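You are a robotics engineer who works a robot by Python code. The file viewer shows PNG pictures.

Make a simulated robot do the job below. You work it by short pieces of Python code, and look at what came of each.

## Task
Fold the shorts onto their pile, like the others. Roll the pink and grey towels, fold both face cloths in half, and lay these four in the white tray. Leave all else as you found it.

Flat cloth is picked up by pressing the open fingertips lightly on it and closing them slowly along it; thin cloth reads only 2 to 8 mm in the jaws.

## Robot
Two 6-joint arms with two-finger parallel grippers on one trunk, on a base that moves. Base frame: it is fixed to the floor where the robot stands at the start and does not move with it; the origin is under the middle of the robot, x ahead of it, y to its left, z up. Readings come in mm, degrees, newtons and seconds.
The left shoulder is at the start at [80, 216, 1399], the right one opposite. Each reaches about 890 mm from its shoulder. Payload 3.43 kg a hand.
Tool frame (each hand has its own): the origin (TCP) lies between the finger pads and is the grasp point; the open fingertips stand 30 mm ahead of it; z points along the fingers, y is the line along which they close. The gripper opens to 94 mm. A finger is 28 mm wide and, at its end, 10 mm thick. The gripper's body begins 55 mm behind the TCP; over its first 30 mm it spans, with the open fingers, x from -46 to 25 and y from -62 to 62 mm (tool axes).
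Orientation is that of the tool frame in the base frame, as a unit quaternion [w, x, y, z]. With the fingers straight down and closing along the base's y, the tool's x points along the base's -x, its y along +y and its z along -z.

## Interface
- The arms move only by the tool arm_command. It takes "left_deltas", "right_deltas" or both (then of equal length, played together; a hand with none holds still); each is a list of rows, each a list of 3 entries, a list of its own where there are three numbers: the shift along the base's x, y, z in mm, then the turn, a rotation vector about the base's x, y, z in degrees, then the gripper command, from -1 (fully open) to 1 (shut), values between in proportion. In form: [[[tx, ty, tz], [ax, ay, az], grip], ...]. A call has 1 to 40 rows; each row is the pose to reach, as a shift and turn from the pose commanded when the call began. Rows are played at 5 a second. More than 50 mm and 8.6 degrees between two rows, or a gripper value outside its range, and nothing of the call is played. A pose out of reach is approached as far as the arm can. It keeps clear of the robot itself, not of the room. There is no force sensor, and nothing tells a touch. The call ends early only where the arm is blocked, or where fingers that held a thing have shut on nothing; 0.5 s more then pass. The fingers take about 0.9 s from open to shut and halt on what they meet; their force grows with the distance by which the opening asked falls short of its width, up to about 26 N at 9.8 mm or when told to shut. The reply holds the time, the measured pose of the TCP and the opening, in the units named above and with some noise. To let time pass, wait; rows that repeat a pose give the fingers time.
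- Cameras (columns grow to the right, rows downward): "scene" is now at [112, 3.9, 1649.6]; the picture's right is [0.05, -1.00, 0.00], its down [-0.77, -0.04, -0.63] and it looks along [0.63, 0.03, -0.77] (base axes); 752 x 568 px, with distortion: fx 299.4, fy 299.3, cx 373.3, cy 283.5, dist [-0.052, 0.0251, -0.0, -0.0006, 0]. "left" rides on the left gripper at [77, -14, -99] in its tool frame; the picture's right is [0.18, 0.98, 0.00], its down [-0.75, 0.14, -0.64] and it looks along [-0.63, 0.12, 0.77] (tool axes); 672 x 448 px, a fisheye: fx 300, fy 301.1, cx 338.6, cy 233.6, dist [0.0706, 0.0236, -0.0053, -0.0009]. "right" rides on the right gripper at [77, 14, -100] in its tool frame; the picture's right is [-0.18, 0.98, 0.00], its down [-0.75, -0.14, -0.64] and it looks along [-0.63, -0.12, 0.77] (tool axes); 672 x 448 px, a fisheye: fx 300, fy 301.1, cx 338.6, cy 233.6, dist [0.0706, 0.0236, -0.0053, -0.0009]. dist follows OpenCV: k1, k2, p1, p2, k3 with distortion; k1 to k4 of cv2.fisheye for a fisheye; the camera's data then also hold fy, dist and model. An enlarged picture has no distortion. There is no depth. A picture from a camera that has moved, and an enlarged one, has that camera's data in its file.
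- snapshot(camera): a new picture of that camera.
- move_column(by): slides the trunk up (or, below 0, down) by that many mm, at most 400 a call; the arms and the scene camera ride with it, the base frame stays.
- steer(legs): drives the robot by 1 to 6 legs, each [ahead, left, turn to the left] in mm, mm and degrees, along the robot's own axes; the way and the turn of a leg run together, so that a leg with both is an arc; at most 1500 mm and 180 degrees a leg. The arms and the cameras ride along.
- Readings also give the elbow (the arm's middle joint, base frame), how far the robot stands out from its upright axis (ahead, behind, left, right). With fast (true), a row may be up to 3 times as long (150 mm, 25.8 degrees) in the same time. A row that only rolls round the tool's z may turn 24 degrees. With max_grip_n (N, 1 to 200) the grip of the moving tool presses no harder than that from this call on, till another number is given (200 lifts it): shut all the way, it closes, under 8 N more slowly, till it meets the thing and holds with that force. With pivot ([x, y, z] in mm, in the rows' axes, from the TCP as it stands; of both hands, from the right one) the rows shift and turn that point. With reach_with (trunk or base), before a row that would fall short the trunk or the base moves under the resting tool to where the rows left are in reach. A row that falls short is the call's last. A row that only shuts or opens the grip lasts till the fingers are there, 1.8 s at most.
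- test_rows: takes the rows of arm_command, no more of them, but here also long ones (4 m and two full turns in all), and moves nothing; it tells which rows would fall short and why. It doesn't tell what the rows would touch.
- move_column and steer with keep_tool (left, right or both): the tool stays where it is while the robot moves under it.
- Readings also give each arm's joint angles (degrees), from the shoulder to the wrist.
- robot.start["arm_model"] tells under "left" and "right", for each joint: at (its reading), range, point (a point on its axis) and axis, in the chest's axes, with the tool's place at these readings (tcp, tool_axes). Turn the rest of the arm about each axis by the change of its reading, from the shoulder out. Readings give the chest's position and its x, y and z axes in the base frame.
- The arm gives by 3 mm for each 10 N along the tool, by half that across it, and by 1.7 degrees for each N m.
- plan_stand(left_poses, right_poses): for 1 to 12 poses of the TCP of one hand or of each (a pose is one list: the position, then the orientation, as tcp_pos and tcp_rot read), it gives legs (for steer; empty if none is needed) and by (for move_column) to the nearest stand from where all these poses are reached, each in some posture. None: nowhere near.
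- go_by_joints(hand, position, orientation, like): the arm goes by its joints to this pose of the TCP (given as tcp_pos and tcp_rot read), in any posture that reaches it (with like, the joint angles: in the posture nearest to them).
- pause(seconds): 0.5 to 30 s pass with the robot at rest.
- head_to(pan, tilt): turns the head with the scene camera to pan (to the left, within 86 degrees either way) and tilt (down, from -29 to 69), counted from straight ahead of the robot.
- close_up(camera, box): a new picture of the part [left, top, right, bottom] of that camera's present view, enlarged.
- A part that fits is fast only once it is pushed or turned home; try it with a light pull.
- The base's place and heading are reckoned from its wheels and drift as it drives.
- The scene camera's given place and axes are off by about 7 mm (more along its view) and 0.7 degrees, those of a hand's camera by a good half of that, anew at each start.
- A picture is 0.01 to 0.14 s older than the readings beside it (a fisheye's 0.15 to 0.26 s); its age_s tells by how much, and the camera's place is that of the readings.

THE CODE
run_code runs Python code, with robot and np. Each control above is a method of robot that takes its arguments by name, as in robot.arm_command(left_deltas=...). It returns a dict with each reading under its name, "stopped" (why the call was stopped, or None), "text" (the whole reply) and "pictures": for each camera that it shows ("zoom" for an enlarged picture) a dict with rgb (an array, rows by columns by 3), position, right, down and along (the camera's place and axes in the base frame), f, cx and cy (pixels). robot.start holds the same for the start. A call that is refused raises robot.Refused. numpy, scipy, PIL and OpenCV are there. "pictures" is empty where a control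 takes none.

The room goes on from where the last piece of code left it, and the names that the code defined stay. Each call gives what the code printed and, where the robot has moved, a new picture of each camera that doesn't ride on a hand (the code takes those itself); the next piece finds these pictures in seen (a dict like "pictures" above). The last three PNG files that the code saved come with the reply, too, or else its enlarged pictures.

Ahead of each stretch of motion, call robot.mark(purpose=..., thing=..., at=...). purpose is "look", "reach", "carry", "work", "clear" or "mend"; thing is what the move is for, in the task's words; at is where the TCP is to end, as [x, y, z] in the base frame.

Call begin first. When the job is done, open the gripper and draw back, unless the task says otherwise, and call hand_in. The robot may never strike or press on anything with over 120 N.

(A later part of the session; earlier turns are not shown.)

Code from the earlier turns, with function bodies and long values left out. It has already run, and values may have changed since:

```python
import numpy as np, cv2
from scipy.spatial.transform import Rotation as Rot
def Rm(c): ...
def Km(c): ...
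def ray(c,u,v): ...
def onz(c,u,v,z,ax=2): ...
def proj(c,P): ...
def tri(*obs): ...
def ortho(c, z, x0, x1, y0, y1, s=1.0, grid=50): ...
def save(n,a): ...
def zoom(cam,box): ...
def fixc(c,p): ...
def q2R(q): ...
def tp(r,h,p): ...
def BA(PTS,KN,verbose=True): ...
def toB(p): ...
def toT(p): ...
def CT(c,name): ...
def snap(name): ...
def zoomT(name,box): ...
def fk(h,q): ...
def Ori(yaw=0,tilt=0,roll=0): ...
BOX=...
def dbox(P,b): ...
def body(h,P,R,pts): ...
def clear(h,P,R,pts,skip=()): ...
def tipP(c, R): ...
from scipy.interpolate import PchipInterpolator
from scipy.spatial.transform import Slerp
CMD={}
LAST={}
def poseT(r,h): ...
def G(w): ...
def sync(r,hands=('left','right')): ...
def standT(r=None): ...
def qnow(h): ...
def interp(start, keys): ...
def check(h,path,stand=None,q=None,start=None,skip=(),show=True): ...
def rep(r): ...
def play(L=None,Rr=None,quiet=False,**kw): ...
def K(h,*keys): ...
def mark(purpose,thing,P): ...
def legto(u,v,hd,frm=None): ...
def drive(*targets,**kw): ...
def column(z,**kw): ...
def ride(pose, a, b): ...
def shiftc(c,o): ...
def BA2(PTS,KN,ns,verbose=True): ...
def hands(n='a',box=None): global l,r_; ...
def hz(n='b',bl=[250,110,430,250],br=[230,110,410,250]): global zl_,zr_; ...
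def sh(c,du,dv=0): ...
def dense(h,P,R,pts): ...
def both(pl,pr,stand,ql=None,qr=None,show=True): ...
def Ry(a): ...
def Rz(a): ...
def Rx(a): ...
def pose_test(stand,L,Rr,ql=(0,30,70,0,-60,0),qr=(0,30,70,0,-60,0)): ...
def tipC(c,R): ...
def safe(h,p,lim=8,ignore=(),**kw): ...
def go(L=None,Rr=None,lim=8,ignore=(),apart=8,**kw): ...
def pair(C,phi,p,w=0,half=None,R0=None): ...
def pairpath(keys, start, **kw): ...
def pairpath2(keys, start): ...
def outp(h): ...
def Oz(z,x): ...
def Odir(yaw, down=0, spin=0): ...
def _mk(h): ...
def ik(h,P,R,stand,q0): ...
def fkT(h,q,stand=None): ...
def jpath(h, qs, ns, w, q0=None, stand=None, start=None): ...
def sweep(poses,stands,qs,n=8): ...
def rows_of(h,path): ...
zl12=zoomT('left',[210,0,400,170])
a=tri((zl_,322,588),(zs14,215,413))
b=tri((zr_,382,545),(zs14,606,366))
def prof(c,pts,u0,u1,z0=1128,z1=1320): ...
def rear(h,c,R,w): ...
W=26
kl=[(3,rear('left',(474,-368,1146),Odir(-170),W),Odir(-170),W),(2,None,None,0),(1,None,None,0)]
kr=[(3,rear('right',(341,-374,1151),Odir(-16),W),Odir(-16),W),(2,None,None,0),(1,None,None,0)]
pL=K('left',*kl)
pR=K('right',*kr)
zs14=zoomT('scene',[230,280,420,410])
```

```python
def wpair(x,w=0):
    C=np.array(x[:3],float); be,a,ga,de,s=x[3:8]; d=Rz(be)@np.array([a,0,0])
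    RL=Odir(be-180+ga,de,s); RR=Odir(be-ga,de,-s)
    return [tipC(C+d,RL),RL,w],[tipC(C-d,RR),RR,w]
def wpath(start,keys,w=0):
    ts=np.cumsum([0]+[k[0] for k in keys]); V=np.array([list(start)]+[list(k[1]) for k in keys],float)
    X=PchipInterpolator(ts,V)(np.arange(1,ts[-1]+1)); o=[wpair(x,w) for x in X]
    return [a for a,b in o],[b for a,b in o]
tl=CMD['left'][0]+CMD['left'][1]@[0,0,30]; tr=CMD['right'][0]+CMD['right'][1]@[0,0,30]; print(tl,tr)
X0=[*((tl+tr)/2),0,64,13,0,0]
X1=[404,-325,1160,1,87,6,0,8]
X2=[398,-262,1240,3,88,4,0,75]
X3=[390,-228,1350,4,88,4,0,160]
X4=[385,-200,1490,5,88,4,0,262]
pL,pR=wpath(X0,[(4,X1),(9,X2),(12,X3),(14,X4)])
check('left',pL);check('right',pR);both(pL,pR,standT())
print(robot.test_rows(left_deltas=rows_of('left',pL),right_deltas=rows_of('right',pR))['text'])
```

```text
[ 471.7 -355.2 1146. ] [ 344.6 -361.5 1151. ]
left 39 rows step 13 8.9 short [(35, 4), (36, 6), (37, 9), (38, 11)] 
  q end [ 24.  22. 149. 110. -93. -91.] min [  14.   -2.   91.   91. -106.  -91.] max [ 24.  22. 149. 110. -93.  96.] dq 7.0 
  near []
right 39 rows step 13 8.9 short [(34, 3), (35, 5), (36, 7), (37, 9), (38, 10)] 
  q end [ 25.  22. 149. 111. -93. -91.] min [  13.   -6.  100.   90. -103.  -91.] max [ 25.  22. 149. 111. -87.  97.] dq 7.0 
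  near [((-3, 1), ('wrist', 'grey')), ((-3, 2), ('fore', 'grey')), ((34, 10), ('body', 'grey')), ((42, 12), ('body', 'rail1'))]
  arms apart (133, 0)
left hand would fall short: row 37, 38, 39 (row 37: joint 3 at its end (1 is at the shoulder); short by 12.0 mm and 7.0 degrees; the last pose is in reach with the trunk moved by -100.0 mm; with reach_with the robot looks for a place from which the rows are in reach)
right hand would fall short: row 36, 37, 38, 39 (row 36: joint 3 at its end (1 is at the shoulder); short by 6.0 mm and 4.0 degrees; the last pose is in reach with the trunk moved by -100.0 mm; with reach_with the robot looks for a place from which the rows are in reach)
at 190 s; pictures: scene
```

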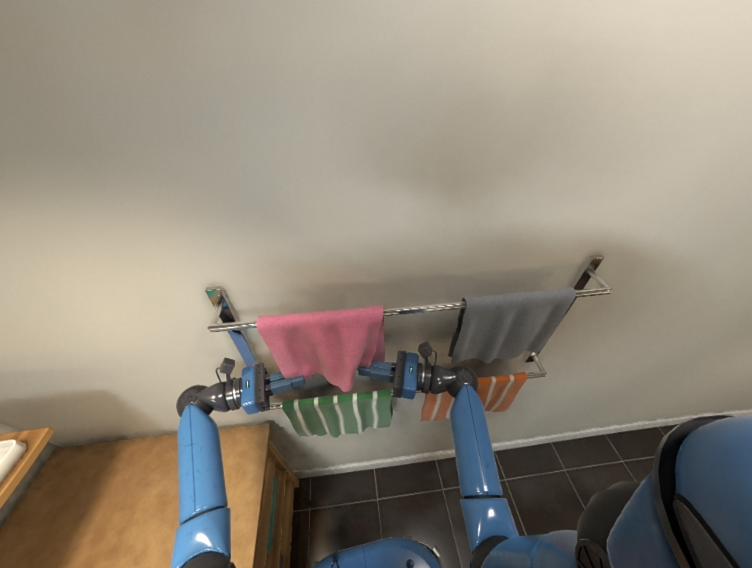

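```python
X1=[405,-322,1160,0,86,12,0,8]
X2=[398,-258,1240,2,88,5,0,75]
X3=[390,-232,1350,4,88,4,0,160]
pL,pR=wpath(X0,[(4,X1),(10,X2),(12,X3)])
mark('work','pink towel',pR[-1][0]); go(pL,pR,lim=5)
hands(); zs14=zoomT('scene',[200,240,470,440]); save('c',zs14)
```

```text
left 26 rows step 12 8.0 short [] 
  q end [  21.    2.  135.  104. -102.  -22.] min [  14.   -2.   92.   91. -106.  -22.] max [ 21.   5. 135. 104. -96.  96.] dq 6.0 
  near []
right 26 rows step 14 8.0 short [] 
  q end [  22.    0.  137.  103. -102.  -22.] min [  13.   -9.  102.   89. -102.  -22.] max [ 22.   0. 137. 103. -85.  97.] dq 6.0 
  near [((8, 0), ('wrist', 'grey')), ((34, 4), ('body', 'grey'))]
  arms apart (132, 0)
left [ 506.5 -220.6 1350.1] err [-1.   1.1  0.1] rot 0.3 w 7.4 q [  21.    2.  135.  104. -102.  -22.]
right [ 271.4 -237.2 1350.6] err [-0.8  1.   0.6] rot 0.3 w 3.7 q [  23.    0.  137.  103. -102.  -22.]
stand [ 358.3  130.2  -84.8 1504.7] t 196.0 stopped None
at 198 s; pictures: scene, a.png, c.png
```

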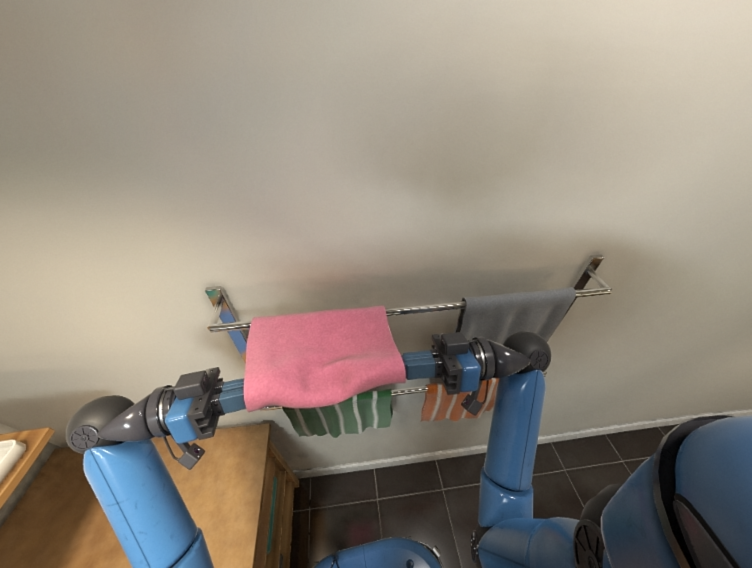

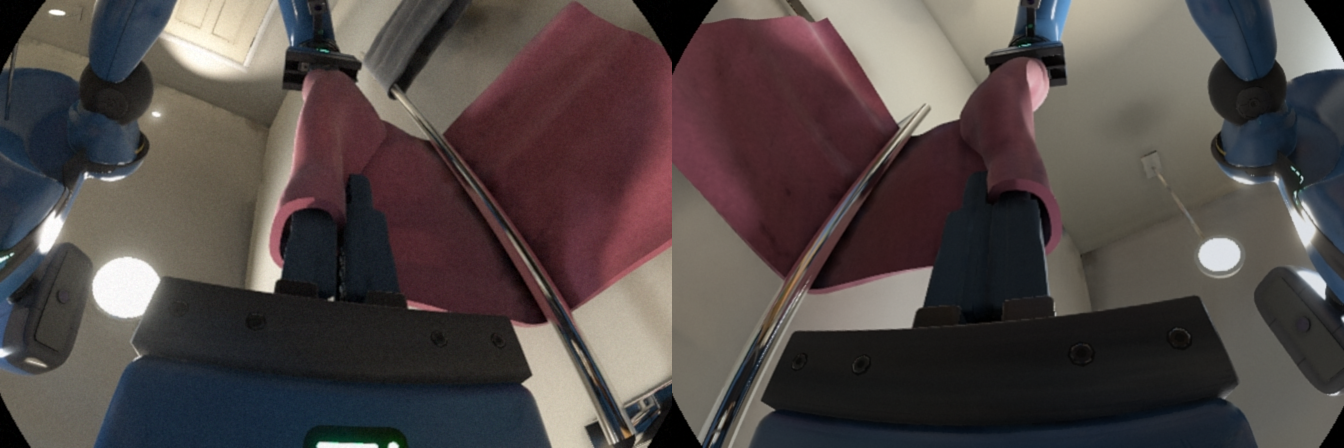

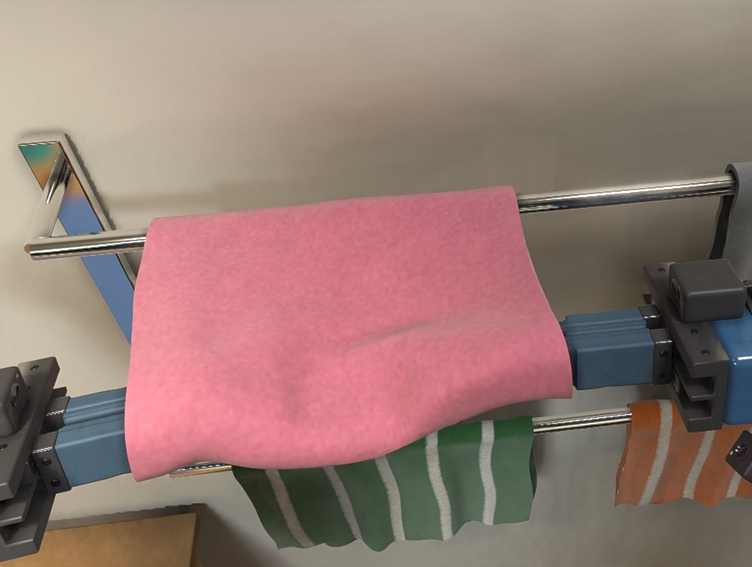

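```python
X4=[386,-236,1460,5,90,4,0,262]
X5=[380,-240,1620,5,90,4,0,262]
pL,pR=wpath(X3,[(14,X4),(7,X5)])
mark('work','pink towel',pR[-1][0]); go(pL,pR,lim=5)
hands()
```

```text
left 21 rows step 28 12.0 short [] 
  q end [ 19.  50. 138. 105. -88. -74.] min [  19.    2.  135.  104. -102. -103.] max [ 21.  50. 143. 106. -88. -34.] dq 11.0 
  near []
right 21 rows step 28 12.0 short [] 
  q end [ 24.  50. 137. 109. -88. -75.] min [  22.    0.  137.  103. -102. -103.] max [ 24.  50. 142. 109. -88. -33.] dq 11.0 
  near [((28, 7), ('cam', 'rail1')), ((37, 7), ('cam', 'grey')), ((43, 20), ('upper', 'grey'))]
  arms apart (166, 0)
Traceback (most recent call last):
  File "code96", line 5, in <module>
    mark('work','pink towel',pR[-1][0]); go(pL,pR,lim=5)
                                         ~~^^^^^^^^^^^^^
  File "code59", line 21, in go
    return play(L,Rr,**kw)
Refused: row 2 steps farther than a row can; nothing moved
at 199 s; pictures: scene
```

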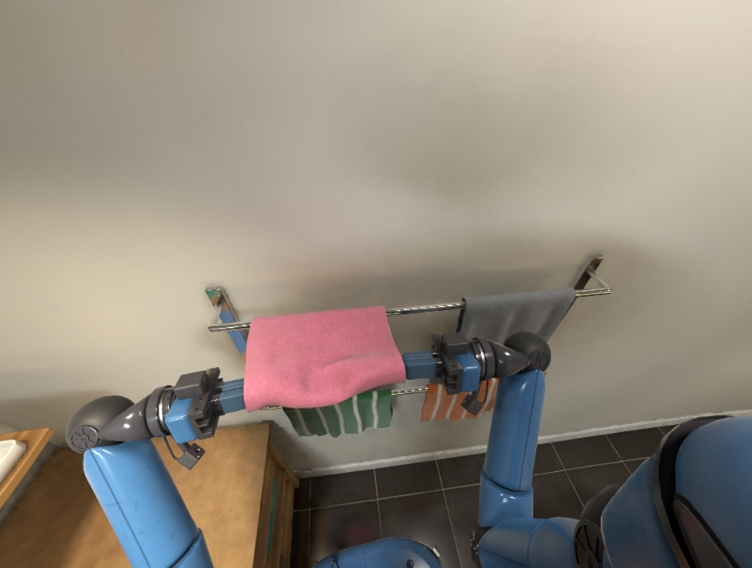

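```python
def resamp(paths,starts,sub=10,vmax=44,rmax=8.2):
    # paths: dense (sub per row); keep the timing, slow down where a step is too big
    n=len(paths[0]); c=np.full(n,1/sub)
    for p,s in zip(paths,starts):
        P=np.array([s[0]]+[x[0] for x in p]); R=Rot.from_matrix(np.array([s[1]]+[x[1] for x in p]))
        c=np.maximum(c,np.linalg.norm(np.diff(P,axis=0),axis=1)/vmax); c=np.maximum(c,np.degrees((R[1:]*R[:-1].inv()).magnitude())/rmax)
    cs=np.cumsum(c); m=int(np.ceil(cs[-1]*1.0-1e-6)); out=[]
    t=np.interp(np.arange(1,m+1)*cs[-1]/m,np.r_[0,cs],np.arange(n+1))
    for p,s in zip(paths,starts):
        P=np.array([s[0]]+[x[0] for x in p]); W=np.array([s[2]]+[x[2] for x in p]); S=Slerp(np.arange(n+1),Rot.from_matrix(np.array([s[1]]+[x[1] for x in p])))
        Rm_=S(np.clip(t,0,n)).as_matrix()
        out.append([[np.array([np.interp(ti,np.arange(n+1),P[:,k]) for k in range(3)]),Rm_[i],float(np.interp(ti,np.arange(n+1),W))] for i,ti in enumerate(t)])
    return out
_wpath=wpath
def wpath(start,keys,w=0,starts=None):
    a,b=_wpath(start,[(k[0]*10,k[1]) for k in keys],w)
    return resamp([a,b],starts or wpair(start,w))
pL,pR=wpath(X3,[(13,X4),(7,X5)])
go(pL,pR,lim=5)
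hands()
```

```text
left 23 rows step 27 7.9 short [] 
  q end [ 19.  50. 138. 105. -88. -74.] min [  19.    2.  135.  104. -102. -103.] max [ 21.  50. 143. 106. -88. -30.] dq 8.0 
  near []
right 23 rows step 27 7.9 short [] 
  q end [ 24.  50. 137. 109. -88. -75.] min [  22.    0.  137.  103. -102. -103.] max [ 24.  50. 142. 109. -88. -29.] dq 8.0 
  near [((29, 9), ('cam', 'rail1')), ((37, 9), ('cam', 'grey')), ((43, 22), ('upper', 'grey'))]
  arms apart (166, 0)
left [ 498.1 -226.8 1620. ] err [-1.2  0.7  0. ] rot 0.2 w 7.8 q [ 19.  50. 139. 105. -88. -74.]
right [ 259.2 -247.4 1621. ] err [-1.2  0.9  1. ] rot 0.2 w 3.7 q [ 24.  50. 137. 110. -87. -75.]
stand [ 358.2  130.   -84.8 1504.7] t 204.0 stopped None
at 205 s; pictures: scene, a.png
```

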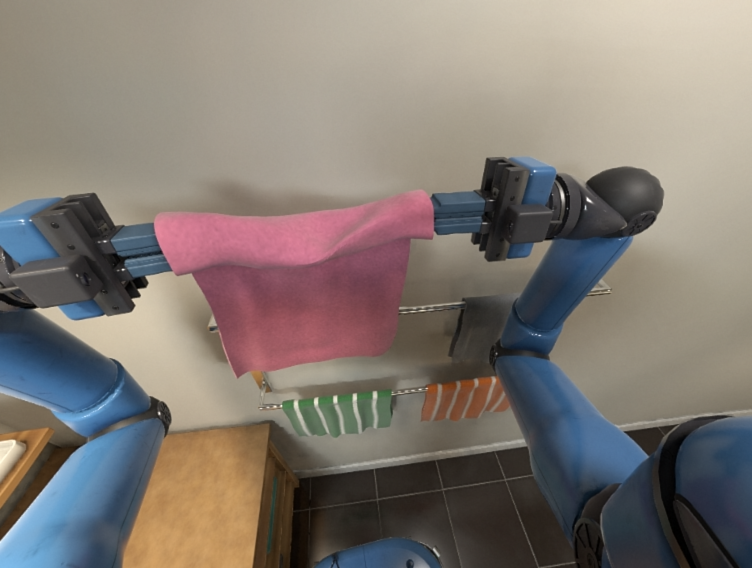

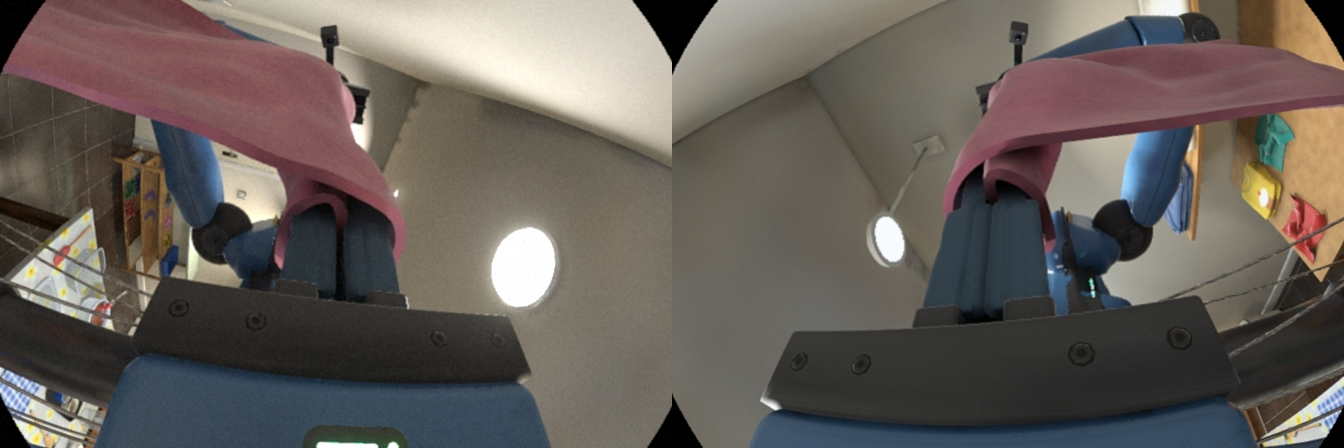

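```python
s_=snap('scene')
for v in (-245,-260): print(onz(s_,236,377,v,1),onz(s_,392,350,v,1))
z=zoomT('scene',[400,140,680,290]); im=z['rgb'].copy()
P,R=poseT(LAST,'right')
for y in (-60,-40,-20,0,20,40,60):
    for zz in range(-205,31,25):
        for x,col in ((-20,(255,255,0)),):
            u,v=proj(z,P+R@[x,y,zz-0])[0]; cv2.circle(im,(int(u),int(v)),2,col,-1)
save('a',im); print(R.round(2))
save('b',zoomT('scene',[130,170,460,400]))
```

```text
[ 538.3 -245.  1355. ] [ 296.6 -245.  1389.1]
[ 549.3 -260.  1329.9] [ 293.1 -260.  1366.1]
[[ 0.   0.   1. ]
 [-1.   0.1  0. ]
 [-0.1 -1.   0. ]]
at 208 s; pictures: a.png, b.png
```

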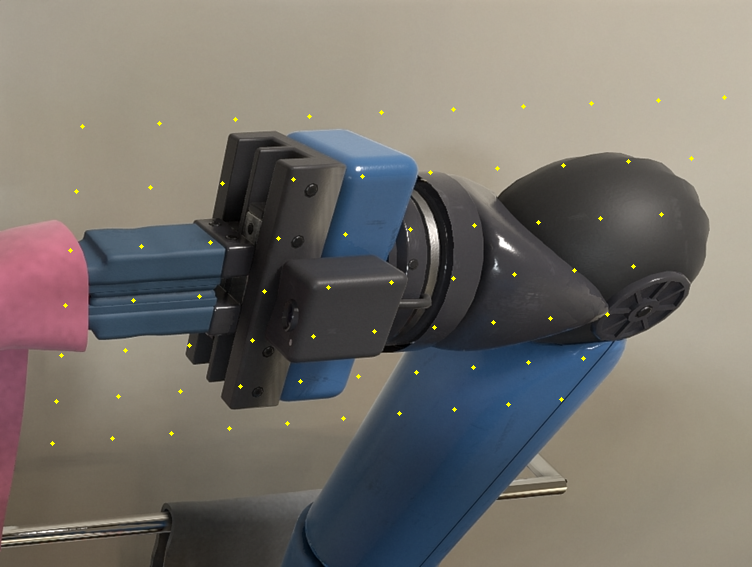

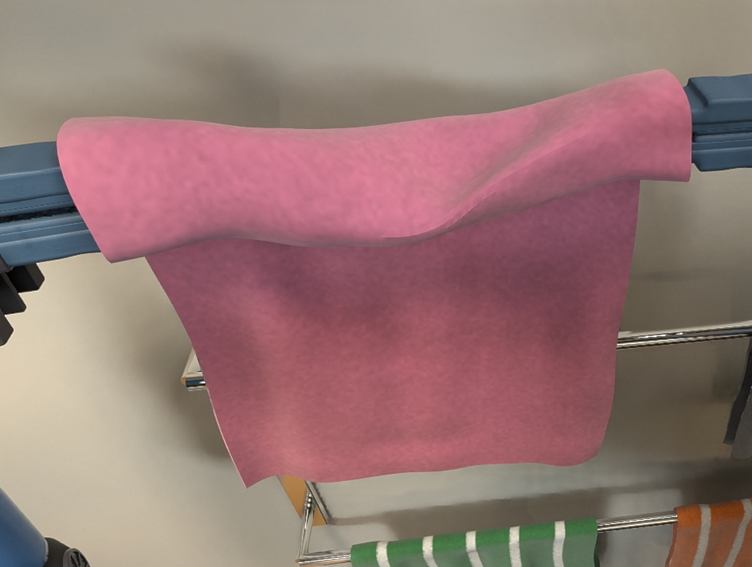

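```python
BOX['grey']=([-135,-400,1105],[125,-352,1340])
s_now=standT()
X6=[380,-236,1440,5,90,4,0,262]
pL,pR=wpath(X5,[(6,X6)])
qL=check('left',pL);qR=check('right',pR)
STT=(338,12,0,1135)
route=[s_now,(350,135,-45,s_now[3]),(338,60,0,s_now[3]),(338,12,0,s_now[3]),STT]
sweep({'left':pL[-1],'right':pR[-1]},route,{'left':qL,'right':qR})
Cn=ride([np.array(X6[:3],float),np.eye(3)],s_now,STT)[0]; Y0=[*Cn,5+STT[2]-s_now[2],90,4,0,262]; print(Y0)
def laykeys(ue=738,vc=-28,L=268,a=90,s=262):
    return [(4,[ue-22,vc,740+L+12,90,a,3,0,s]),(2,[ue+8,vc,740+L-16,90,a,3,0,s]),(5,[ue+110,vc,740+L-108,90,a,2,3,s]),(5,[ue+195,vc,740+L-184,90,a,1,10,s]),(4,[ue+L-22,vc,776,90,a,0,20,s])]
lL,lR=wpath(Y0,laykeys()); st0=wpair(Y0)
check('left',lL,STT,qL,st0[0]);check('right',lR,STT,qR,st0[1]);
```

```text
left 6 rows step 30 0 short [] 
  q end [  20.   15.  142.  105.  -96. -105.] min [  19.   15.  140.  105.  -96. -105.] max [ 20.  44. 143. 106. -89. -78.] dq 6.0 
  near []
right 6 rows step 30 0 short [] 
  q end [  24.   15.  141.  108.  -98. -105.] min [  24.   15.  139.  108.  -98. -105.] max [ 24.  44. 142. 110. -89. -79.] dq 6.0 
  near []
 sweep [((20, np.float64(1.0)), ('right', 'fore', 'rail1')), ((50, np.float64(0.43)), ('right', 'fore', 'grey')), ((58, np.float64(0.0)), ('right', 'cam', 'grey')), ((60, np.float64(0.14)), ('right', 'cam', 'rail1'))]
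 sweep [((11, np.float64(0.29)), ('right', 'fore', 'rail1')), ((57, np.float64(0.29)), ('right', 'fore', 'wall')), ((275, np.float64(0.0)), ('left', 'fore', 'tray')), ((277, np.float64(0.0)), ('left', 'fore', 'shelf'))]
 sweep [((19, np.float64(1.0)), ('right', 'fore', 'rail1')), ((90, np.float64(1.0)), ('right', 'fore', 'wall')), ((330, np.float64(0.0)), ('left', 'upper', 'chair')), ((337, np.float64(1.0)), ('left', 'cam', 'tray'))]
 sweep [((6, np.float64(1.0)), ('right', 'fore', 'rail2')), ((11, np.float64(0.29)), ('right', 'fore', 'rail1')), ((43, np.float64(0.57)), ('right', 'upper', 'rail2')), ((72, np.float64(1.0)), ('left', 'upper', 'table'))]
[np.float64(704.4302107821513), np.float64(0.4945844608554406), np.float64(1070.3000000000002), 89.8, 90, 4, 0, 262]
left 20 rows step 29 2.9 short [] 
  q end [   6.   37.   57.   70.  -97. -170.] min [   6.    7.   57.   70.  -98. -170.] max [  18.   37.  142.  103.  -96. -107.] dq 6.0 
  near [((4, 19), ('body', 'table')), ((40, 13), ('fore', 'table')), ((42, 14), ('upper', 'table'))]
right 20 rows step 29 2.9 short [(18, 6), (19, 16)] 
  q end [  13.   41.   51.   70. -103. -175.] min [  13.   10.   51.   70. -107. -175.] max [  28.   41.  139.  111. -100. -107.] dq 6.0 
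  near [((-15, 2), ('fore', 'rail2')), ((4, 19), ('body', 'table')), ((36, 16), ('upper', 'rail2')), ((44, 12), ('fore', 'table'))]
at 208 s; pictures: none, as the robot has not moved
```

```python
STT=(385,35,0,1135)
for X6 in ([385,-215,1350,5,90,7,0,255],[385,-215,1400,5,90,7,0,255],[400,-225,1250,8,90,7,0,255]):
    pL,pR=wpath(X5,[(8,X6)])
    qL=check('left',pL,show=False);qR=check('right',pR)
    route=[s_now,(362,138,-45,s_now[3]),(375,120,-5,s_now[3]),(385,35,0,s_now[3]),STT]
    sweep({'left':pL[-1],'right':pR[-1]},route,{'left':qL,'right':qR})
Cn=ride([np.array(X6[:3],float),np.eye(3)],s_now,STT)[0]; Y0=[*Cn,X6[3]+STT[2]-s_now[2],90,7,0,255]; print(Y0)
lL,lR=wpath(Y0,laykeys(ue=775,vc=-22,s=255)); st0=wpair(Y0)
check('left',lL,STT,qL,st0[0]);check('right',lR,STT,qR,st0[1]);
```

```text
right 8 rows step 34 1.0 short [] 
  q end [  25.   -3.  140.  104. -102. -116.] min [  24.   -3.  140.  104. -102. -116.] max [ 25.  43. 145. 109. -89. -78.] dq 7.0 
  near [((39, 7), ('cam', 'grey')), ((42, 7), ('cam', 'rail1'))]
 sweep [((1, np.float64(0.57)), ('right', 'cam', 'rail1')), ((4, np.float64(1.0)), ('right', 'fore', 'rail1')), ((39, np.float64(0.0)), ('right', 'cam', 'grey')), ((40, np.float64(0.43)), ('right', 'fore', 'grey'))]
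 sweep [((3, np.float64(0.14)), ('right', 'fore', 'rail1')), ((95, np.float64(0.14)), ('right', 'fore', 'wall')), ((226, np.float64(0.43)), ('left', 'cam', 'tray')), ((237, np.float64(0.43)), ('left', 'cam', 'shelf'))]
 sweep [((45, np.float64(1.0)), ('right', 'fore', 'rail1')), ((121, np.float64(1.0)), ('right', 'fore', 'wall')), ((263, np.float64(0.0)), ('left', 'cam', 'shelf')), ((268, np.float64(0.0)), ('left', 'cam', 'pile'))]
 sweep [((36, np.float64(1.0)), ('right', 'fore', 'rail2')), ((45, np.float64(0.0)), ('right', 'fore', 'rail1')), ((95, np.float64(1.0)), ('left', 'fore', 'table')), ((95, np.float64(1.0)), ('right', 'fore', 'table'))]
right 8 rows step 28 1.0 short [] 
  q end [  25.    5.  144.  106.  -99. -105.] min [  24.    5.  140.  106.  -99. -105.] max [ 25.  45. 146. 109. -89. -77.] dq 6.0 
  near []
 sweep [((13, np.float64(0.57)), ('right', 'cam', 'rail1')), ((47, np.float64(0.0)), ('right', 'cam', 'grey')), ((58, np.float64(0.43)), ('right', 'fore', 'grey')), ((94, np.float64(0.0)), ('left', 'cam', 'rail1'))]
 sweep [((30, np.float64(0.0)), ('right', 'cam', 'rail1')), ((31, np.float64(0.14)), ('right', 'fore', 'rail1')), ((95, np.float64(0.14)), ('right', 'fore', 'wall')), ((260, np.float64(0.43)), ('left', 'cam', 'tray'))]
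 sweep [((48, np.float64(1.0)), ('right', 'fore', 'rail1')), ((121, np.float64(1.0)), ('right', 'fore', 'wall')), ((296, np.float64(0.0)), ('left', 'upper', 'chair')), ((298, np.float64(0.0)), ('left', 'cam', 'shelf'))]
 sweep [((38, np.float64(1.0)), ('right', 'fore', 'rail2')), ((45, np.float64(0.14)), ('right', 'fore', 'rail1')), ((78, np.float64(1.0)), ('right', 'upper', 'table')), ((79, np.float64(1.0)), ('left', 'upper', 'table'))]
right 9 rows step 41 0.8 short [] 
  q end [  21.   -9.  125.   97. -105. -137.] min [  21.   -9.  125.   97. -105. -137.] max [ 23.  42. 142. 109. -89. -80.] dq 8.0 
  near [((17, 6), ('cam', 'rail1')), ((35, 6), ('cam', 'grey'))]
 sweep [((19, np.float64(0.86)), ('right', 'fore', 'rail1')), ((25, np.float64(0.29)), ('right', 'fore', 'grey')), ((40, np.float64(0.0)), ('right', 'cam', 'grey')), ((82, np.float64(0.0)), ('right', 'cam', 'rail1'))]
 sweep [((20, np.float64(0.0)), ('right', 'fore', 'rail1')), ((86, np.float64(0.0)), ('right', 'fore', 'wall')), ((171, np.float64(0.43)), ('left', 'cam', 'shelf')), ((175, np.float64(0.43)), ('left', 'cam', 'tray'))]
 sweep [((86, np.float64(1.0)), ('right', 'fore', 'rail1')), ((134, np.float64(1.0)), ('right', 'fore', 'wall')), ((210, np.float64(0.0)), ('left', 'cam', 'shelf')), ((228, np.float64(0.0)), ('left', 'cam', 'pile'))]
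 sweep [((57, np.float64(0.71)), ('right', 'fore', 'rail2')), ((58, np.float64(1.0)), ('right', 'fore', 'table')), ((69, np.float64(1.0)), ('left', 'fore', 'table')), ((86, np.float64(0.0)), ('right', 'fore', 'rail1'))]
[np.float64(742.2881340013312), np.float64(44.409230815350426), np.float64(880.3000000000002), 92.8, 90, 7, 0, 255]
left 21 rows step 43 2.9 short [] 
  q end [   4.   35.   61.   70.  -96. -161.] min [   4.   -9.   61.   70. -102. -161.] max [  22.   35.  141.   98.  -94. -109.] dq 8.0 
  near [((3, 20), ('body', 'table')), ((19, 14), ('upper', 'table')), ((27, 11), ('fore', 'table'))]
right 21 rows step 43 2.9 short [] 
  q end [  15.   39.   54.   70. -105. -168.] min [  15.   -5.   54.   70. -109. -168.] max [  31.   39.  133.  113. -105. -108.] dq 9.0 
  near [((3, 20), ('body', 'table')), ((13, 3), ('fore', 'rail2')), ((23, 12), ('upper', 'table')), ((42, 8), ('fore', 'table'))]
at 208 s; pictures: none, as the robot has not moved
```

```python
STT=(385,35,0,1160)
X6=[395,-222,1450,7,90,6,0,255]
pL,pR=wpath(X5,[(6,X6)])
qL=check('left',pL,show=False);qR=check('right',pR)
route=[s_now,(362,140,-45,s_now[3]),(375,120,-5,s_now[3]),(385,35,0,s_now[3]),STT]
sweep({'left':pL[-1],'right':pR[-1]},route,{'left':qL,'right':qR})
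mark('carry','pink towel',[1020,-140,786]); r=go(pL,pR)
if not r['stopped']:
    drive(*[x[:3] for x in route[1:4]])
    robot.head_to(pan=-5,tilt=52)
    r=column(STT[3])
```

```text
right 6 rows step 29 1.2 short [] 
  q end [ 22.  16. 144. 107. -96. -95.] min [ 22.  16. 139. 107. -96. -95.] max [ 24.  44. 144. 109. -89. -77.] dq 6.0 
  near []
 sweep [((40, np.float64(0.86)), ('right', 'fore', 'rail1')), ((58, np.float64(0.43)), ('right', 'cam', 'rail1')), ((68, np.float64(0.0)), ('right', 'cam', 'grey')), ((69, np.float64(0.29)), ('right', 'fore', 'grey'))]
 sweep [((39, np.float64(0.14)), ('right', 'fore', 'rail1')), ((88, np.float64(0.0)), ('right', 'fore', 'wall')), ((270, np.float64(0.0)), ('left', 'fore', 'shelf')), ((270, np.float64(0.0)), ('left', 'fore', 'tray'))]
 sweep [((60, np.float64(1.0)), ('right', 'fore', 'rail1')), ((129, np.float64(1.0)), ('right', 'fore', 'wall')), ((290, np.float64(0.0)), ('left', 'upper', 'chair')), ((332, np.float64(0.0)), ('left', 'cam', 'pile'))]
 sweep [((49, np.float64(1.0)), ('right', 'upper', 'table')), ((52, np.float64(1.0)), ('right', 'fore', 'rail2')), ((53, np.float64(1.0)), ('left', 'upper', 'table')), ((60, np.float64(0.0)), ('right', 'fore', 'rail1'))]
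left 6 rows step 29 1.3 short [(4, 2), (5, 2)] 
  q end [ 25.  14. 147. 106. -96. -94.] min [ 20.  14. 141. 106. -96. -94.] max [ 25.  44. 147. 106. -89. -76.] dq 6.0 
  near []
right 6 rows step 29 1.2 short [] 
  q end [ 22.  16. 144. 107. -96. -95.] min [ 22.  16. 139. 107. -96. -95.] max [ 24.  44. 144. 109. -89. -77.] dq 6.0 
  near []
  arms apart (170, 5)
left [ 512.8 -204.2 1450.1] err [-0.8  0.1  0.1] rot 0.2 w 7.8 q [ 25.  14. 147. 106. -96. -93.]
right [ 274.6 -231.9 1450.2] err [-1.1  1.6  0.2] rot 0.1 w 3.7 q [ 22.  16. 144. 107. -96. -95.]
stand [ 358.2  129.9  -84.8 1504.8] t 210.3 stopped None
clock: 215.1
left_tcp_pos: [592.3, -103.1, 1450.2]
left_tcp_rot: [0.562, 0.654, -0.27, -0.429]
left_gripper_width: 7.8
left_joint angles: [25.0, 14.3, 0.0, 146.6, 106.4, -95.7, -93.4]
left_elbow: [667.0, 94.0, 1163.0]
right_tcp_pos: [373.4, -201.2, 1450.8]
right_tcp_rot: [0.622, -0.515, 0.485, -0.337]
right_gripper_width: 3.7
right_joint angles: [22.0, 15.7, 0.0, 144.1, 106.7, -96.1, -94.5]
right_elbow: [177.0, -121.0, 1165.9]
trunk travel left (down, up): [-836.0, 4.0]
robot x, y, heading: [348.1, 170.9, -67.1]
stands out: [440.0, 400.0, 380.0, 370.0]
chest position: [344.6, 169.4, 1504.7]
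chest axes: [[0.3835, -0.9235, -0.0002], [0.9235, 0.3835, 0.0], [0.0001, -0.0002, 1.0]]
head pan, tilt: [-11.9, 44.0]
stopped in leg 1: the robot was blocked (the scanner: something stands in the base's way); the commanded pose is now the measured one
left [ 578.3 -164.4 1450.2] err [0. 0. 0.] rot 0.0 w 7.8 q [ 25.  14. 147. 106. -96. -93.]
right [ 350.3 -239.1 1450.8] err [0. 0. 0.] rot 0.0 w 3.7 q [ 22.  16. 144. 107. -96. -94.]
stand [ 360.4  132.5  -73.1 1504.7] t 215.1 stopped stopped in leg 1: the robot was blocked (the scanner: something stands in the base's way); the commanded pose is now the measured one
left [ 578.1 -164.2 1105.5] err [0. 0. 0.] rot 0.0 w 7.8 q [ 25.  14. 147. 106. -96. -93.]
right [ 350.1 -238.7 1106.3] err [0. 0. 0.] rot 0.0 w 3.7 q [ 22.  16. 144. 107. -96. -94.]
stand [ 360.3  132.7  -73.1 1159.8] t 220.9 stopped None
at 221 s; pictures: scene
```

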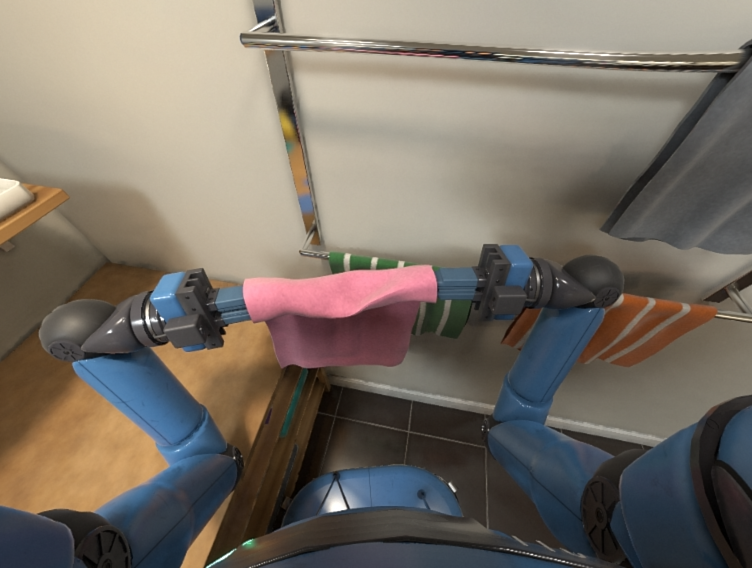

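```python
print(LAST['stands out'],LAST['trunk travel left (down, up)'])
s_=snap('scene')
save('a',zoomT('scene',[170,380,520,568]))
hands('b')
save('o',ortho(s_,150,-50,900,-500,400,s=1.0,grid=100))
```

```text
[440.0, 400.0, 380.0, 370.0] [-492.0, 348.0]
at 221 s; pictures: a.png, b.png, o.png
```

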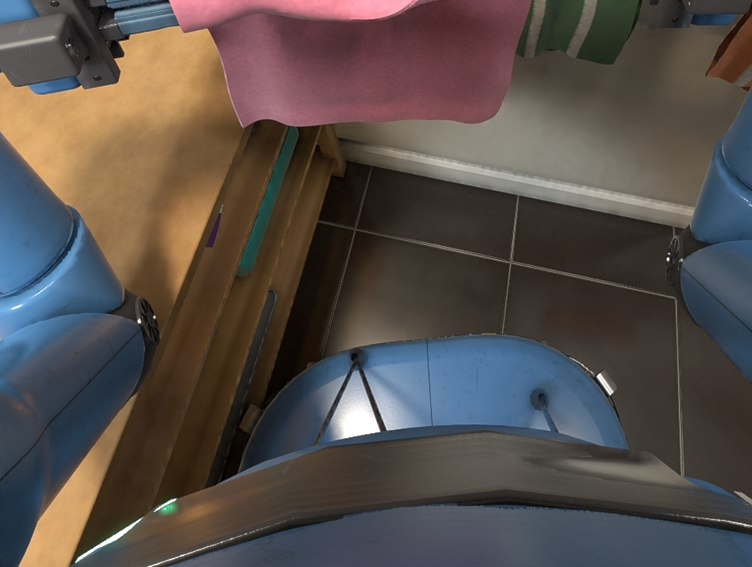

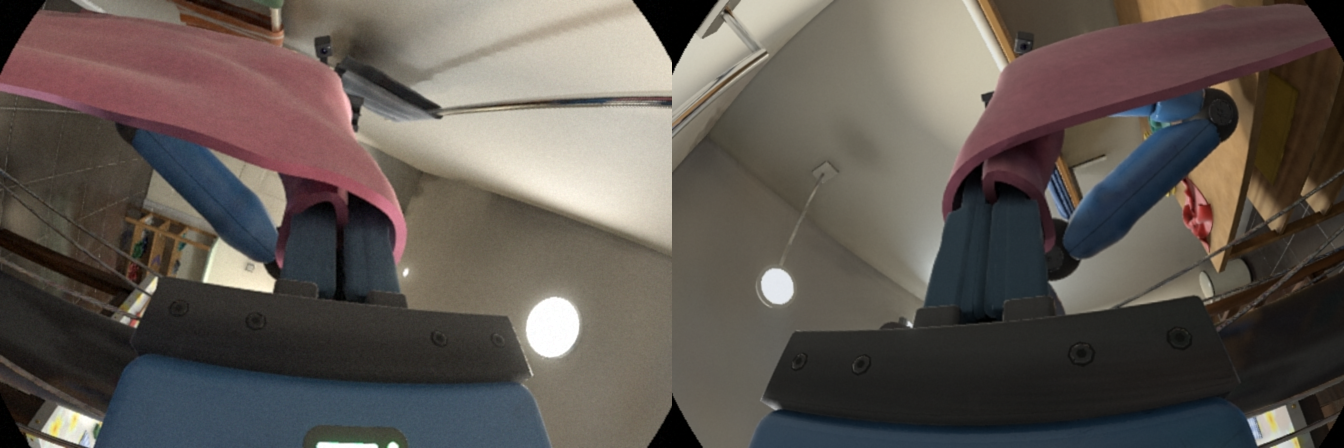

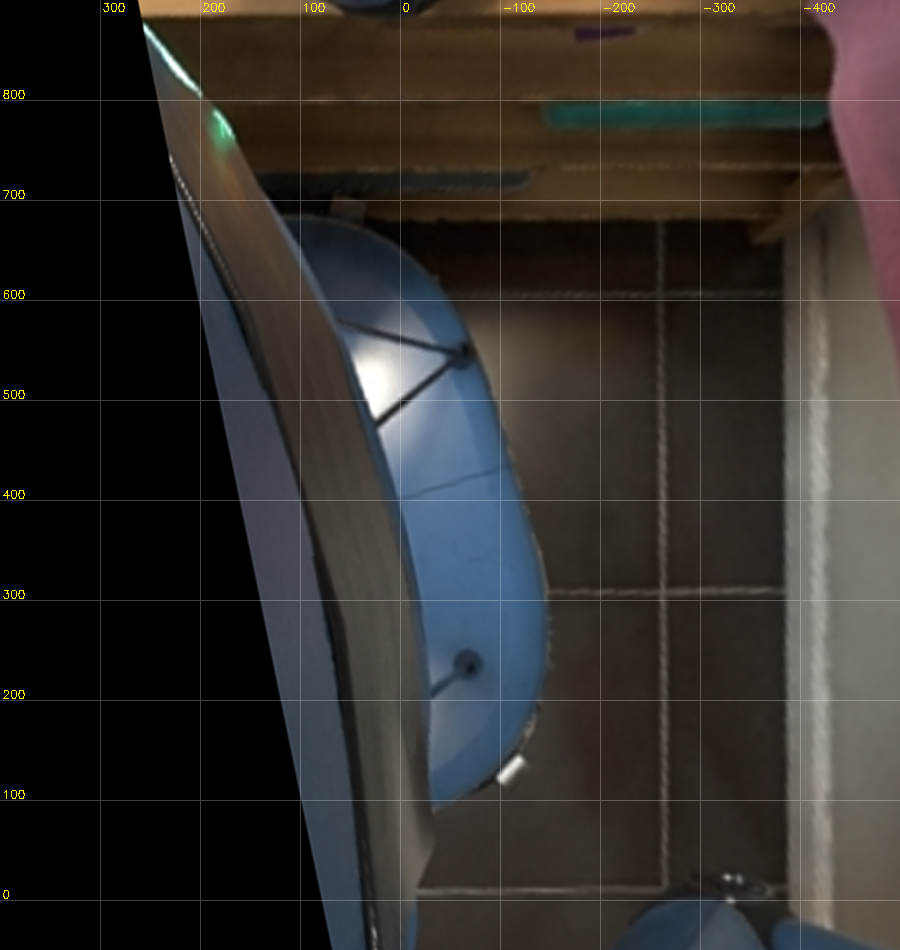

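```python
s_now=standT(); z=s_now[3]
route=[s_now,(322,140,-70,z),(322,145,-25,z),(345,120,0,z),(385,35,0,z)]
sweep(CMD,route,{h:qnow(h) for h in CMD})
```

```text
sweep [((21, np.float64(1.0)), ('right', 'fore', 'grey')), ((23, np.float64(0.0)), ('left', 'upper', 'table')), ((65, np.float64(0.0)), ('right', 'cam', 'rail2')), ((179, np.float64(0.0)), ('left', 'cam', 'rail2'))]
 sweep [((21, np.float64(0.0)), ('right', 'fore', 'grey')), ((23, np.float64(0.14)), ('left', 'upper', 'table')), ((38, np.float64(0.57)), ('right', 'fore', 'rail2')), ((65, np.float64(0.0)), ('right', 'cam', 'rail2'))]
 sweep [((34, np.float64(0.0)), ('left', 'upper', 'table')), ((61, np.float64(0.0)), ('right', 'fore', 'rail2')), ((78, np.float64(1.0)), ('right', 'upper', 'table')), ((125, np.float64(0.0)), ('right', 'fore', 'wall'))]
 sweep [((49, np.float64(1.0)), ('right', 'fore', 'rail2')), ((49, np.float64(1.0)), ('right', 'upper', 'table')), ((52, np.float64(1.0)), ('left', 'upper', 'table')), ((165, np.float64(0.0)), ('left', 'fore', 'chair'))]
at 221 s; pictures: none, as the robot has not moved
```

```python
r=drive(*[x[:3] for x in route[1:]])
print(r['stands out'])
s_=snap('scene'); save('o',ortho(s_,742,600,1400,-500,700,s=1.0))
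```

```text
left [ 731.9  161.2 1105.4] err [0. 0. 0.] rot 0.0 w 7.8 q [ 25.  14. 147. 106. -96. -93.]
right [ 738.1  -78.6 1106.5] err [0. 0. 0.] rot 0.0 w 3.7 q [ 22.  16. 144. 107. -96. -94.]
stand [ 385.1   37.2   -0.2 1159.8] t 226.7 stopped None
[440.0, 410.0, 370.0, 360.0]
at 227 s; pictures: scene, o.png
```

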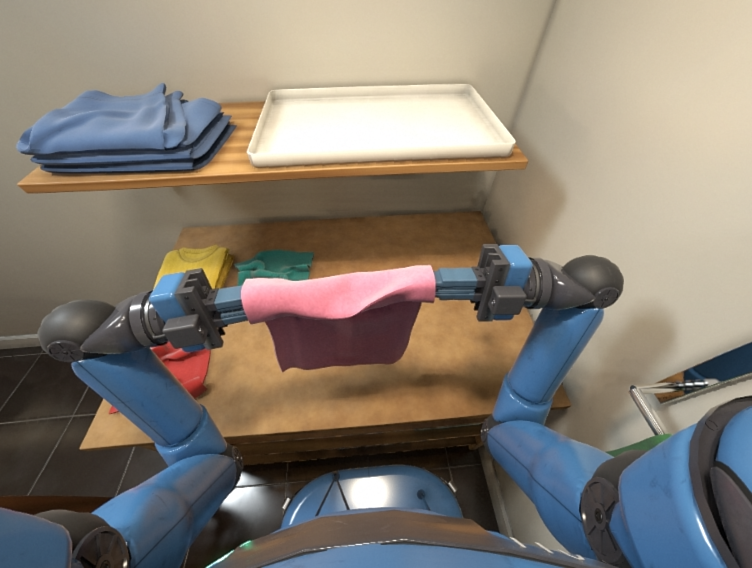

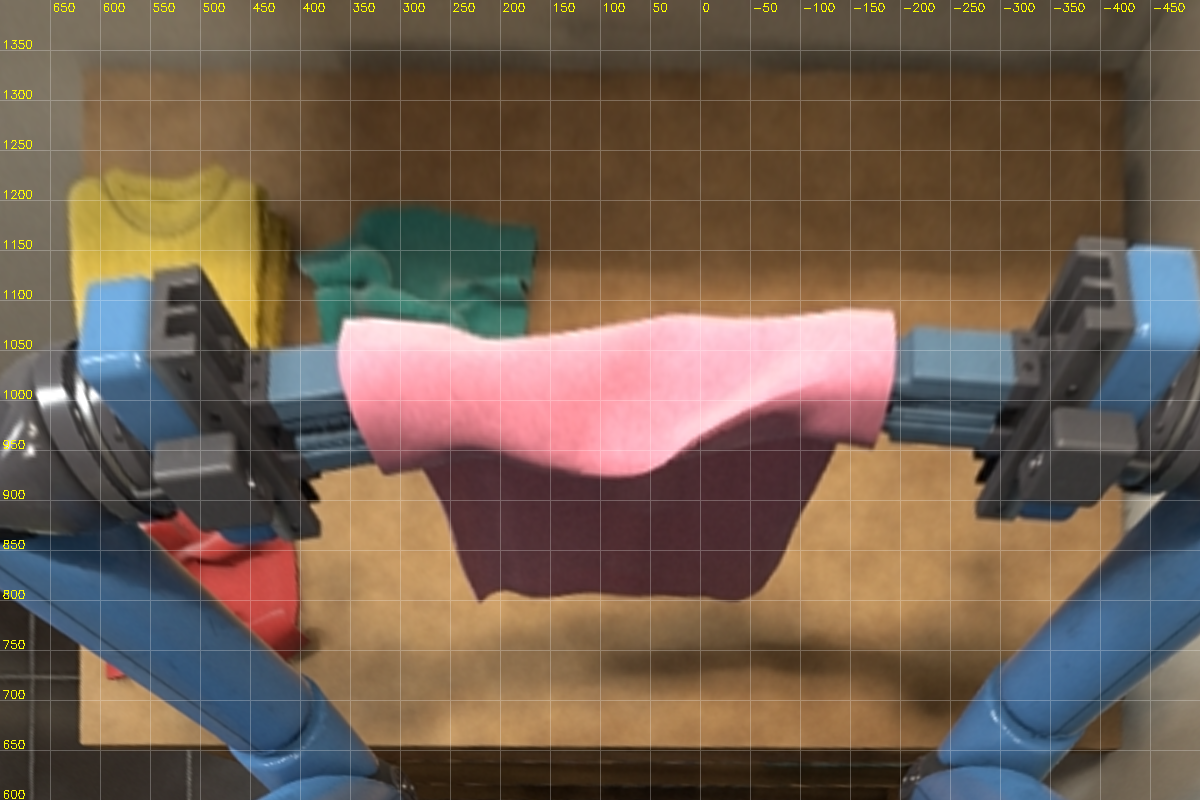

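```python
import inspect
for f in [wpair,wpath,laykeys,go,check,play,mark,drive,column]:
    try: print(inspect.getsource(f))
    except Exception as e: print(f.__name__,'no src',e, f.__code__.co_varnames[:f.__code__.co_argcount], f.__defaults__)
s=snap('scene'); save('s',s['rgb'])
print(standT(), CMD)
print(BOX)
```

```text
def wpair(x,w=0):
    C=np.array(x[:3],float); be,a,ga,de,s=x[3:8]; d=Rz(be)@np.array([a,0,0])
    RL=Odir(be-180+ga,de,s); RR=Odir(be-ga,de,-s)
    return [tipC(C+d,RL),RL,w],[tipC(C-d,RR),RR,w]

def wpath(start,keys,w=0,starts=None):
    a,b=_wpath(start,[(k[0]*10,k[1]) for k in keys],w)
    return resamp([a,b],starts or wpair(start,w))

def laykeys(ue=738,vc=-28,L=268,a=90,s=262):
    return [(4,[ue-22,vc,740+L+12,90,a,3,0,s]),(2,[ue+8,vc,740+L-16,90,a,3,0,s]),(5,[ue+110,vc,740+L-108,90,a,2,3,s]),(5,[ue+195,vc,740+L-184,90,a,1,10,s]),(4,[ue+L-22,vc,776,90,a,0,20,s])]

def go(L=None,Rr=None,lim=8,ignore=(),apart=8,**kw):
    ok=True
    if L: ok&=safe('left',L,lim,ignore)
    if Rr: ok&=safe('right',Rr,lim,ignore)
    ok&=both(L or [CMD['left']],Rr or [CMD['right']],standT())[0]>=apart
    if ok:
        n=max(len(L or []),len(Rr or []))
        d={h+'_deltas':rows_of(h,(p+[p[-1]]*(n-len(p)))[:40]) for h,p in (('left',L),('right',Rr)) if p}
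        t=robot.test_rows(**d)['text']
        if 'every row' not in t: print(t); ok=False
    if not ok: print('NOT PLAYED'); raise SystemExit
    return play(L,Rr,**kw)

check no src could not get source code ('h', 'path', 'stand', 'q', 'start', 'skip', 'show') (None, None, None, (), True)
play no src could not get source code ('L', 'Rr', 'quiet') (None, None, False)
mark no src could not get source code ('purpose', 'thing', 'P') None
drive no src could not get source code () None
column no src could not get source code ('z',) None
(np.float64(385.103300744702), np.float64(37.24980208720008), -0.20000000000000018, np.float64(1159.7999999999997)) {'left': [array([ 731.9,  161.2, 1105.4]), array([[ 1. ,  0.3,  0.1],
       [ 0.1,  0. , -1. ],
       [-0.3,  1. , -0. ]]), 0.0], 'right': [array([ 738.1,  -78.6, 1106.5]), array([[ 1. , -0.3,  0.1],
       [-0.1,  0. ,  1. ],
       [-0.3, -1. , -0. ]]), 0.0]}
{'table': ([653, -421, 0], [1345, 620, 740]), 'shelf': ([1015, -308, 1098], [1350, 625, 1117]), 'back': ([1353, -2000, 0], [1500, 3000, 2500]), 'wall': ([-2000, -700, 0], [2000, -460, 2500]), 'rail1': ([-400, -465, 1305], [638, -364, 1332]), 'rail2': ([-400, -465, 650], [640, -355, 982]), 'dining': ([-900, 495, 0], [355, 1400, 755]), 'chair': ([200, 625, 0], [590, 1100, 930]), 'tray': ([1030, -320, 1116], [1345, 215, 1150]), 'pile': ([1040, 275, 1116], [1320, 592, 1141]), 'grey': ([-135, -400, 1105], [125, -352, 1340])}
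at 230 s; pictures: s.png
```

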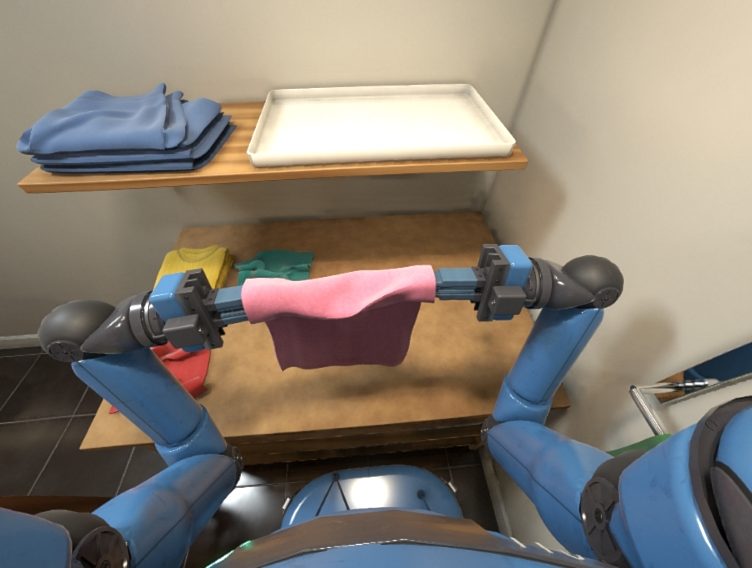

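```python
z=zoomT('scene',[220,220,460,400]); save('z',z['rgb'])
hands('a')
for h in ('left','right'):
    P,R,w=CMD[h]; print(h, P+R[:,2]*30, qnow(h))
```

```text
left [ 735.8  131.4 1105.3] [25.0, 14.4, 146.6, 106.4, -95.7, -93.3]
right [ 740.4  -48.7 1106.5] [22.0, 15.7, 144.1, 106.7, -96.0, -94.4]
at 230 s; pictures: z.png, a.png
```

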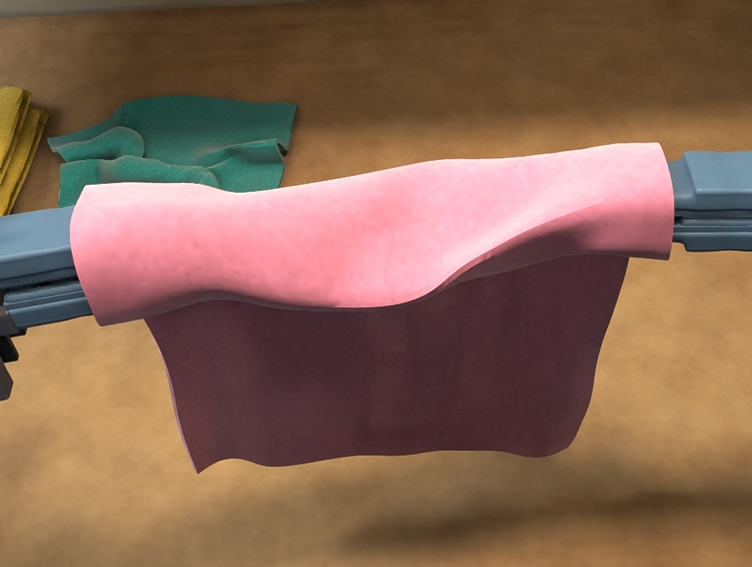

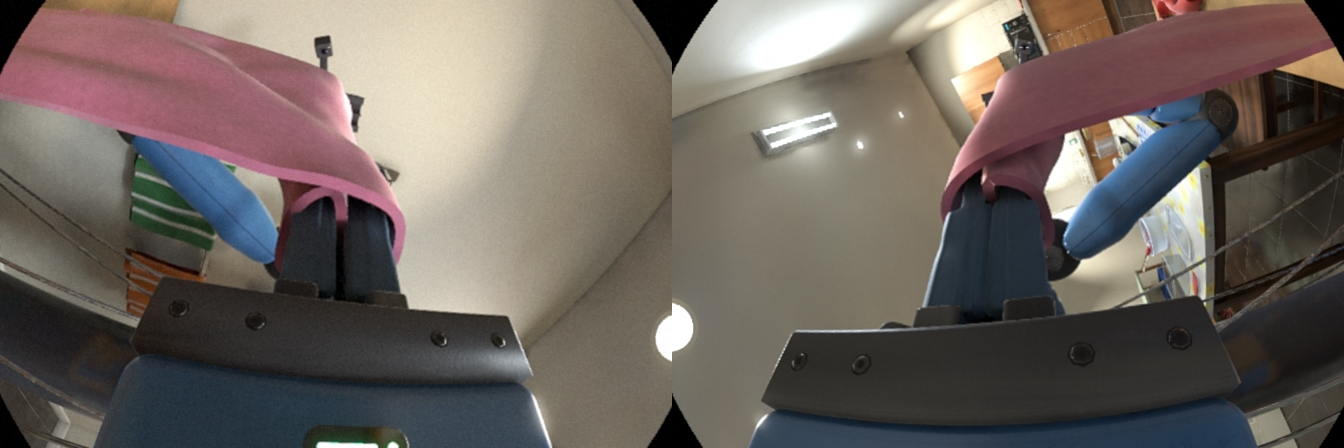

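```python
tl=CMD['left'][0]+CMD['left'][1][:,2]*30; tr=CMD['right'][0]+CMD['right'][1][:,2]*30
C=(tl+tr)/2; d=(tl-tr)/2
Y0=[*C,np.degrees(np.arctan2(d[1],d[0])),np.linalg.norm(d),6,0,255]
print(Y0)
a,b=wpair(Y0); print(a[0]-CMD['left'][0], b[0]-CMD['right'][0], np.abs(a[1]-CMD['left'][1]).max(), np.abs(b[1]-CMD['right'][1]).max())
c=snap('scene')
# tail bottom edge
z=zoomT('scene',[220,220,460,400])
for px in [(198,472),(400,452),(572,452)]:
    print([onz(z,px[0],px[1],uu,ax=0) for uu in (750,760)])
keys=laykeys(ue=775,vc=-22,s=255)
print(keys)
lL,lR=wpath(Y0,keys)
print(len(lL))
print(check('left',lL)); print(check('right',lR)); print(both(lL,lR,standT()))
```

```text
[np.float64(738.1137291040427), np.float64(41.38629911920345), np.float64(1105.9058709211645), np.float64(91.46120714578916), np.float64(90.09035946498997), 6, 0, 255]
[0.1 0.  0.5] [-0.1  0.  -0.6] 0.002716353944559824 0.0036608037548693795
[array([750. , 197. , 833.4]), array([760. , 203.6, 809.8])]
[array([750. ,  65. , 839.1]), array([760. ,  66.2, 815.7])]
[array([750. , -50.6, 815.7]), array([760. , -54. , 791.3])]
[(4, [753, -22, 1020, 90, 90, 3, 0, 255]), (2, [783, -22, 992, 90, 90, 3, 0, 255]), (5, [885, -22, 900, 90, 90, 2, 3, 255]), (5, [970, -22, 824, 90, 90, 1, 10, 255]), (4, [1021, -22, 776, 90, 90, 0, 20, 255])]
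20
left 20 rows step 35 2.9 short [] 
  q end [   4.   35.   57.   70.  -94. -165.] min [   4.    2.   57.   70.  -96. -165.] max [ 20.  35. 146. 102. -94. -99.] dq 6.0 
  near [((3, 19), ('body', 'table')), ((41, 13), ('upper', 'table'))]
[   3.9   35.    56.6   70.1  -94.1 -164.7]
right 20 rows step 36 2.9 short [(19, 7)] 
  q end [  15.   40.   47.   69. -104. -173.] min [  15.    8.   47.   69. -110. -173.] max [  31.   40.  141.  113. -100. -100.] dq 6.0 
  near [((3, 19), ('body', 'table')), ((14, 3), ('fore', 'rail2'))]
[  15.3   40.2   47.3   68.7 -103.6 -172.8]
  arms apart (168, 19)
(168, 19)
at 230 s; pictures: 336_zoom.png
```

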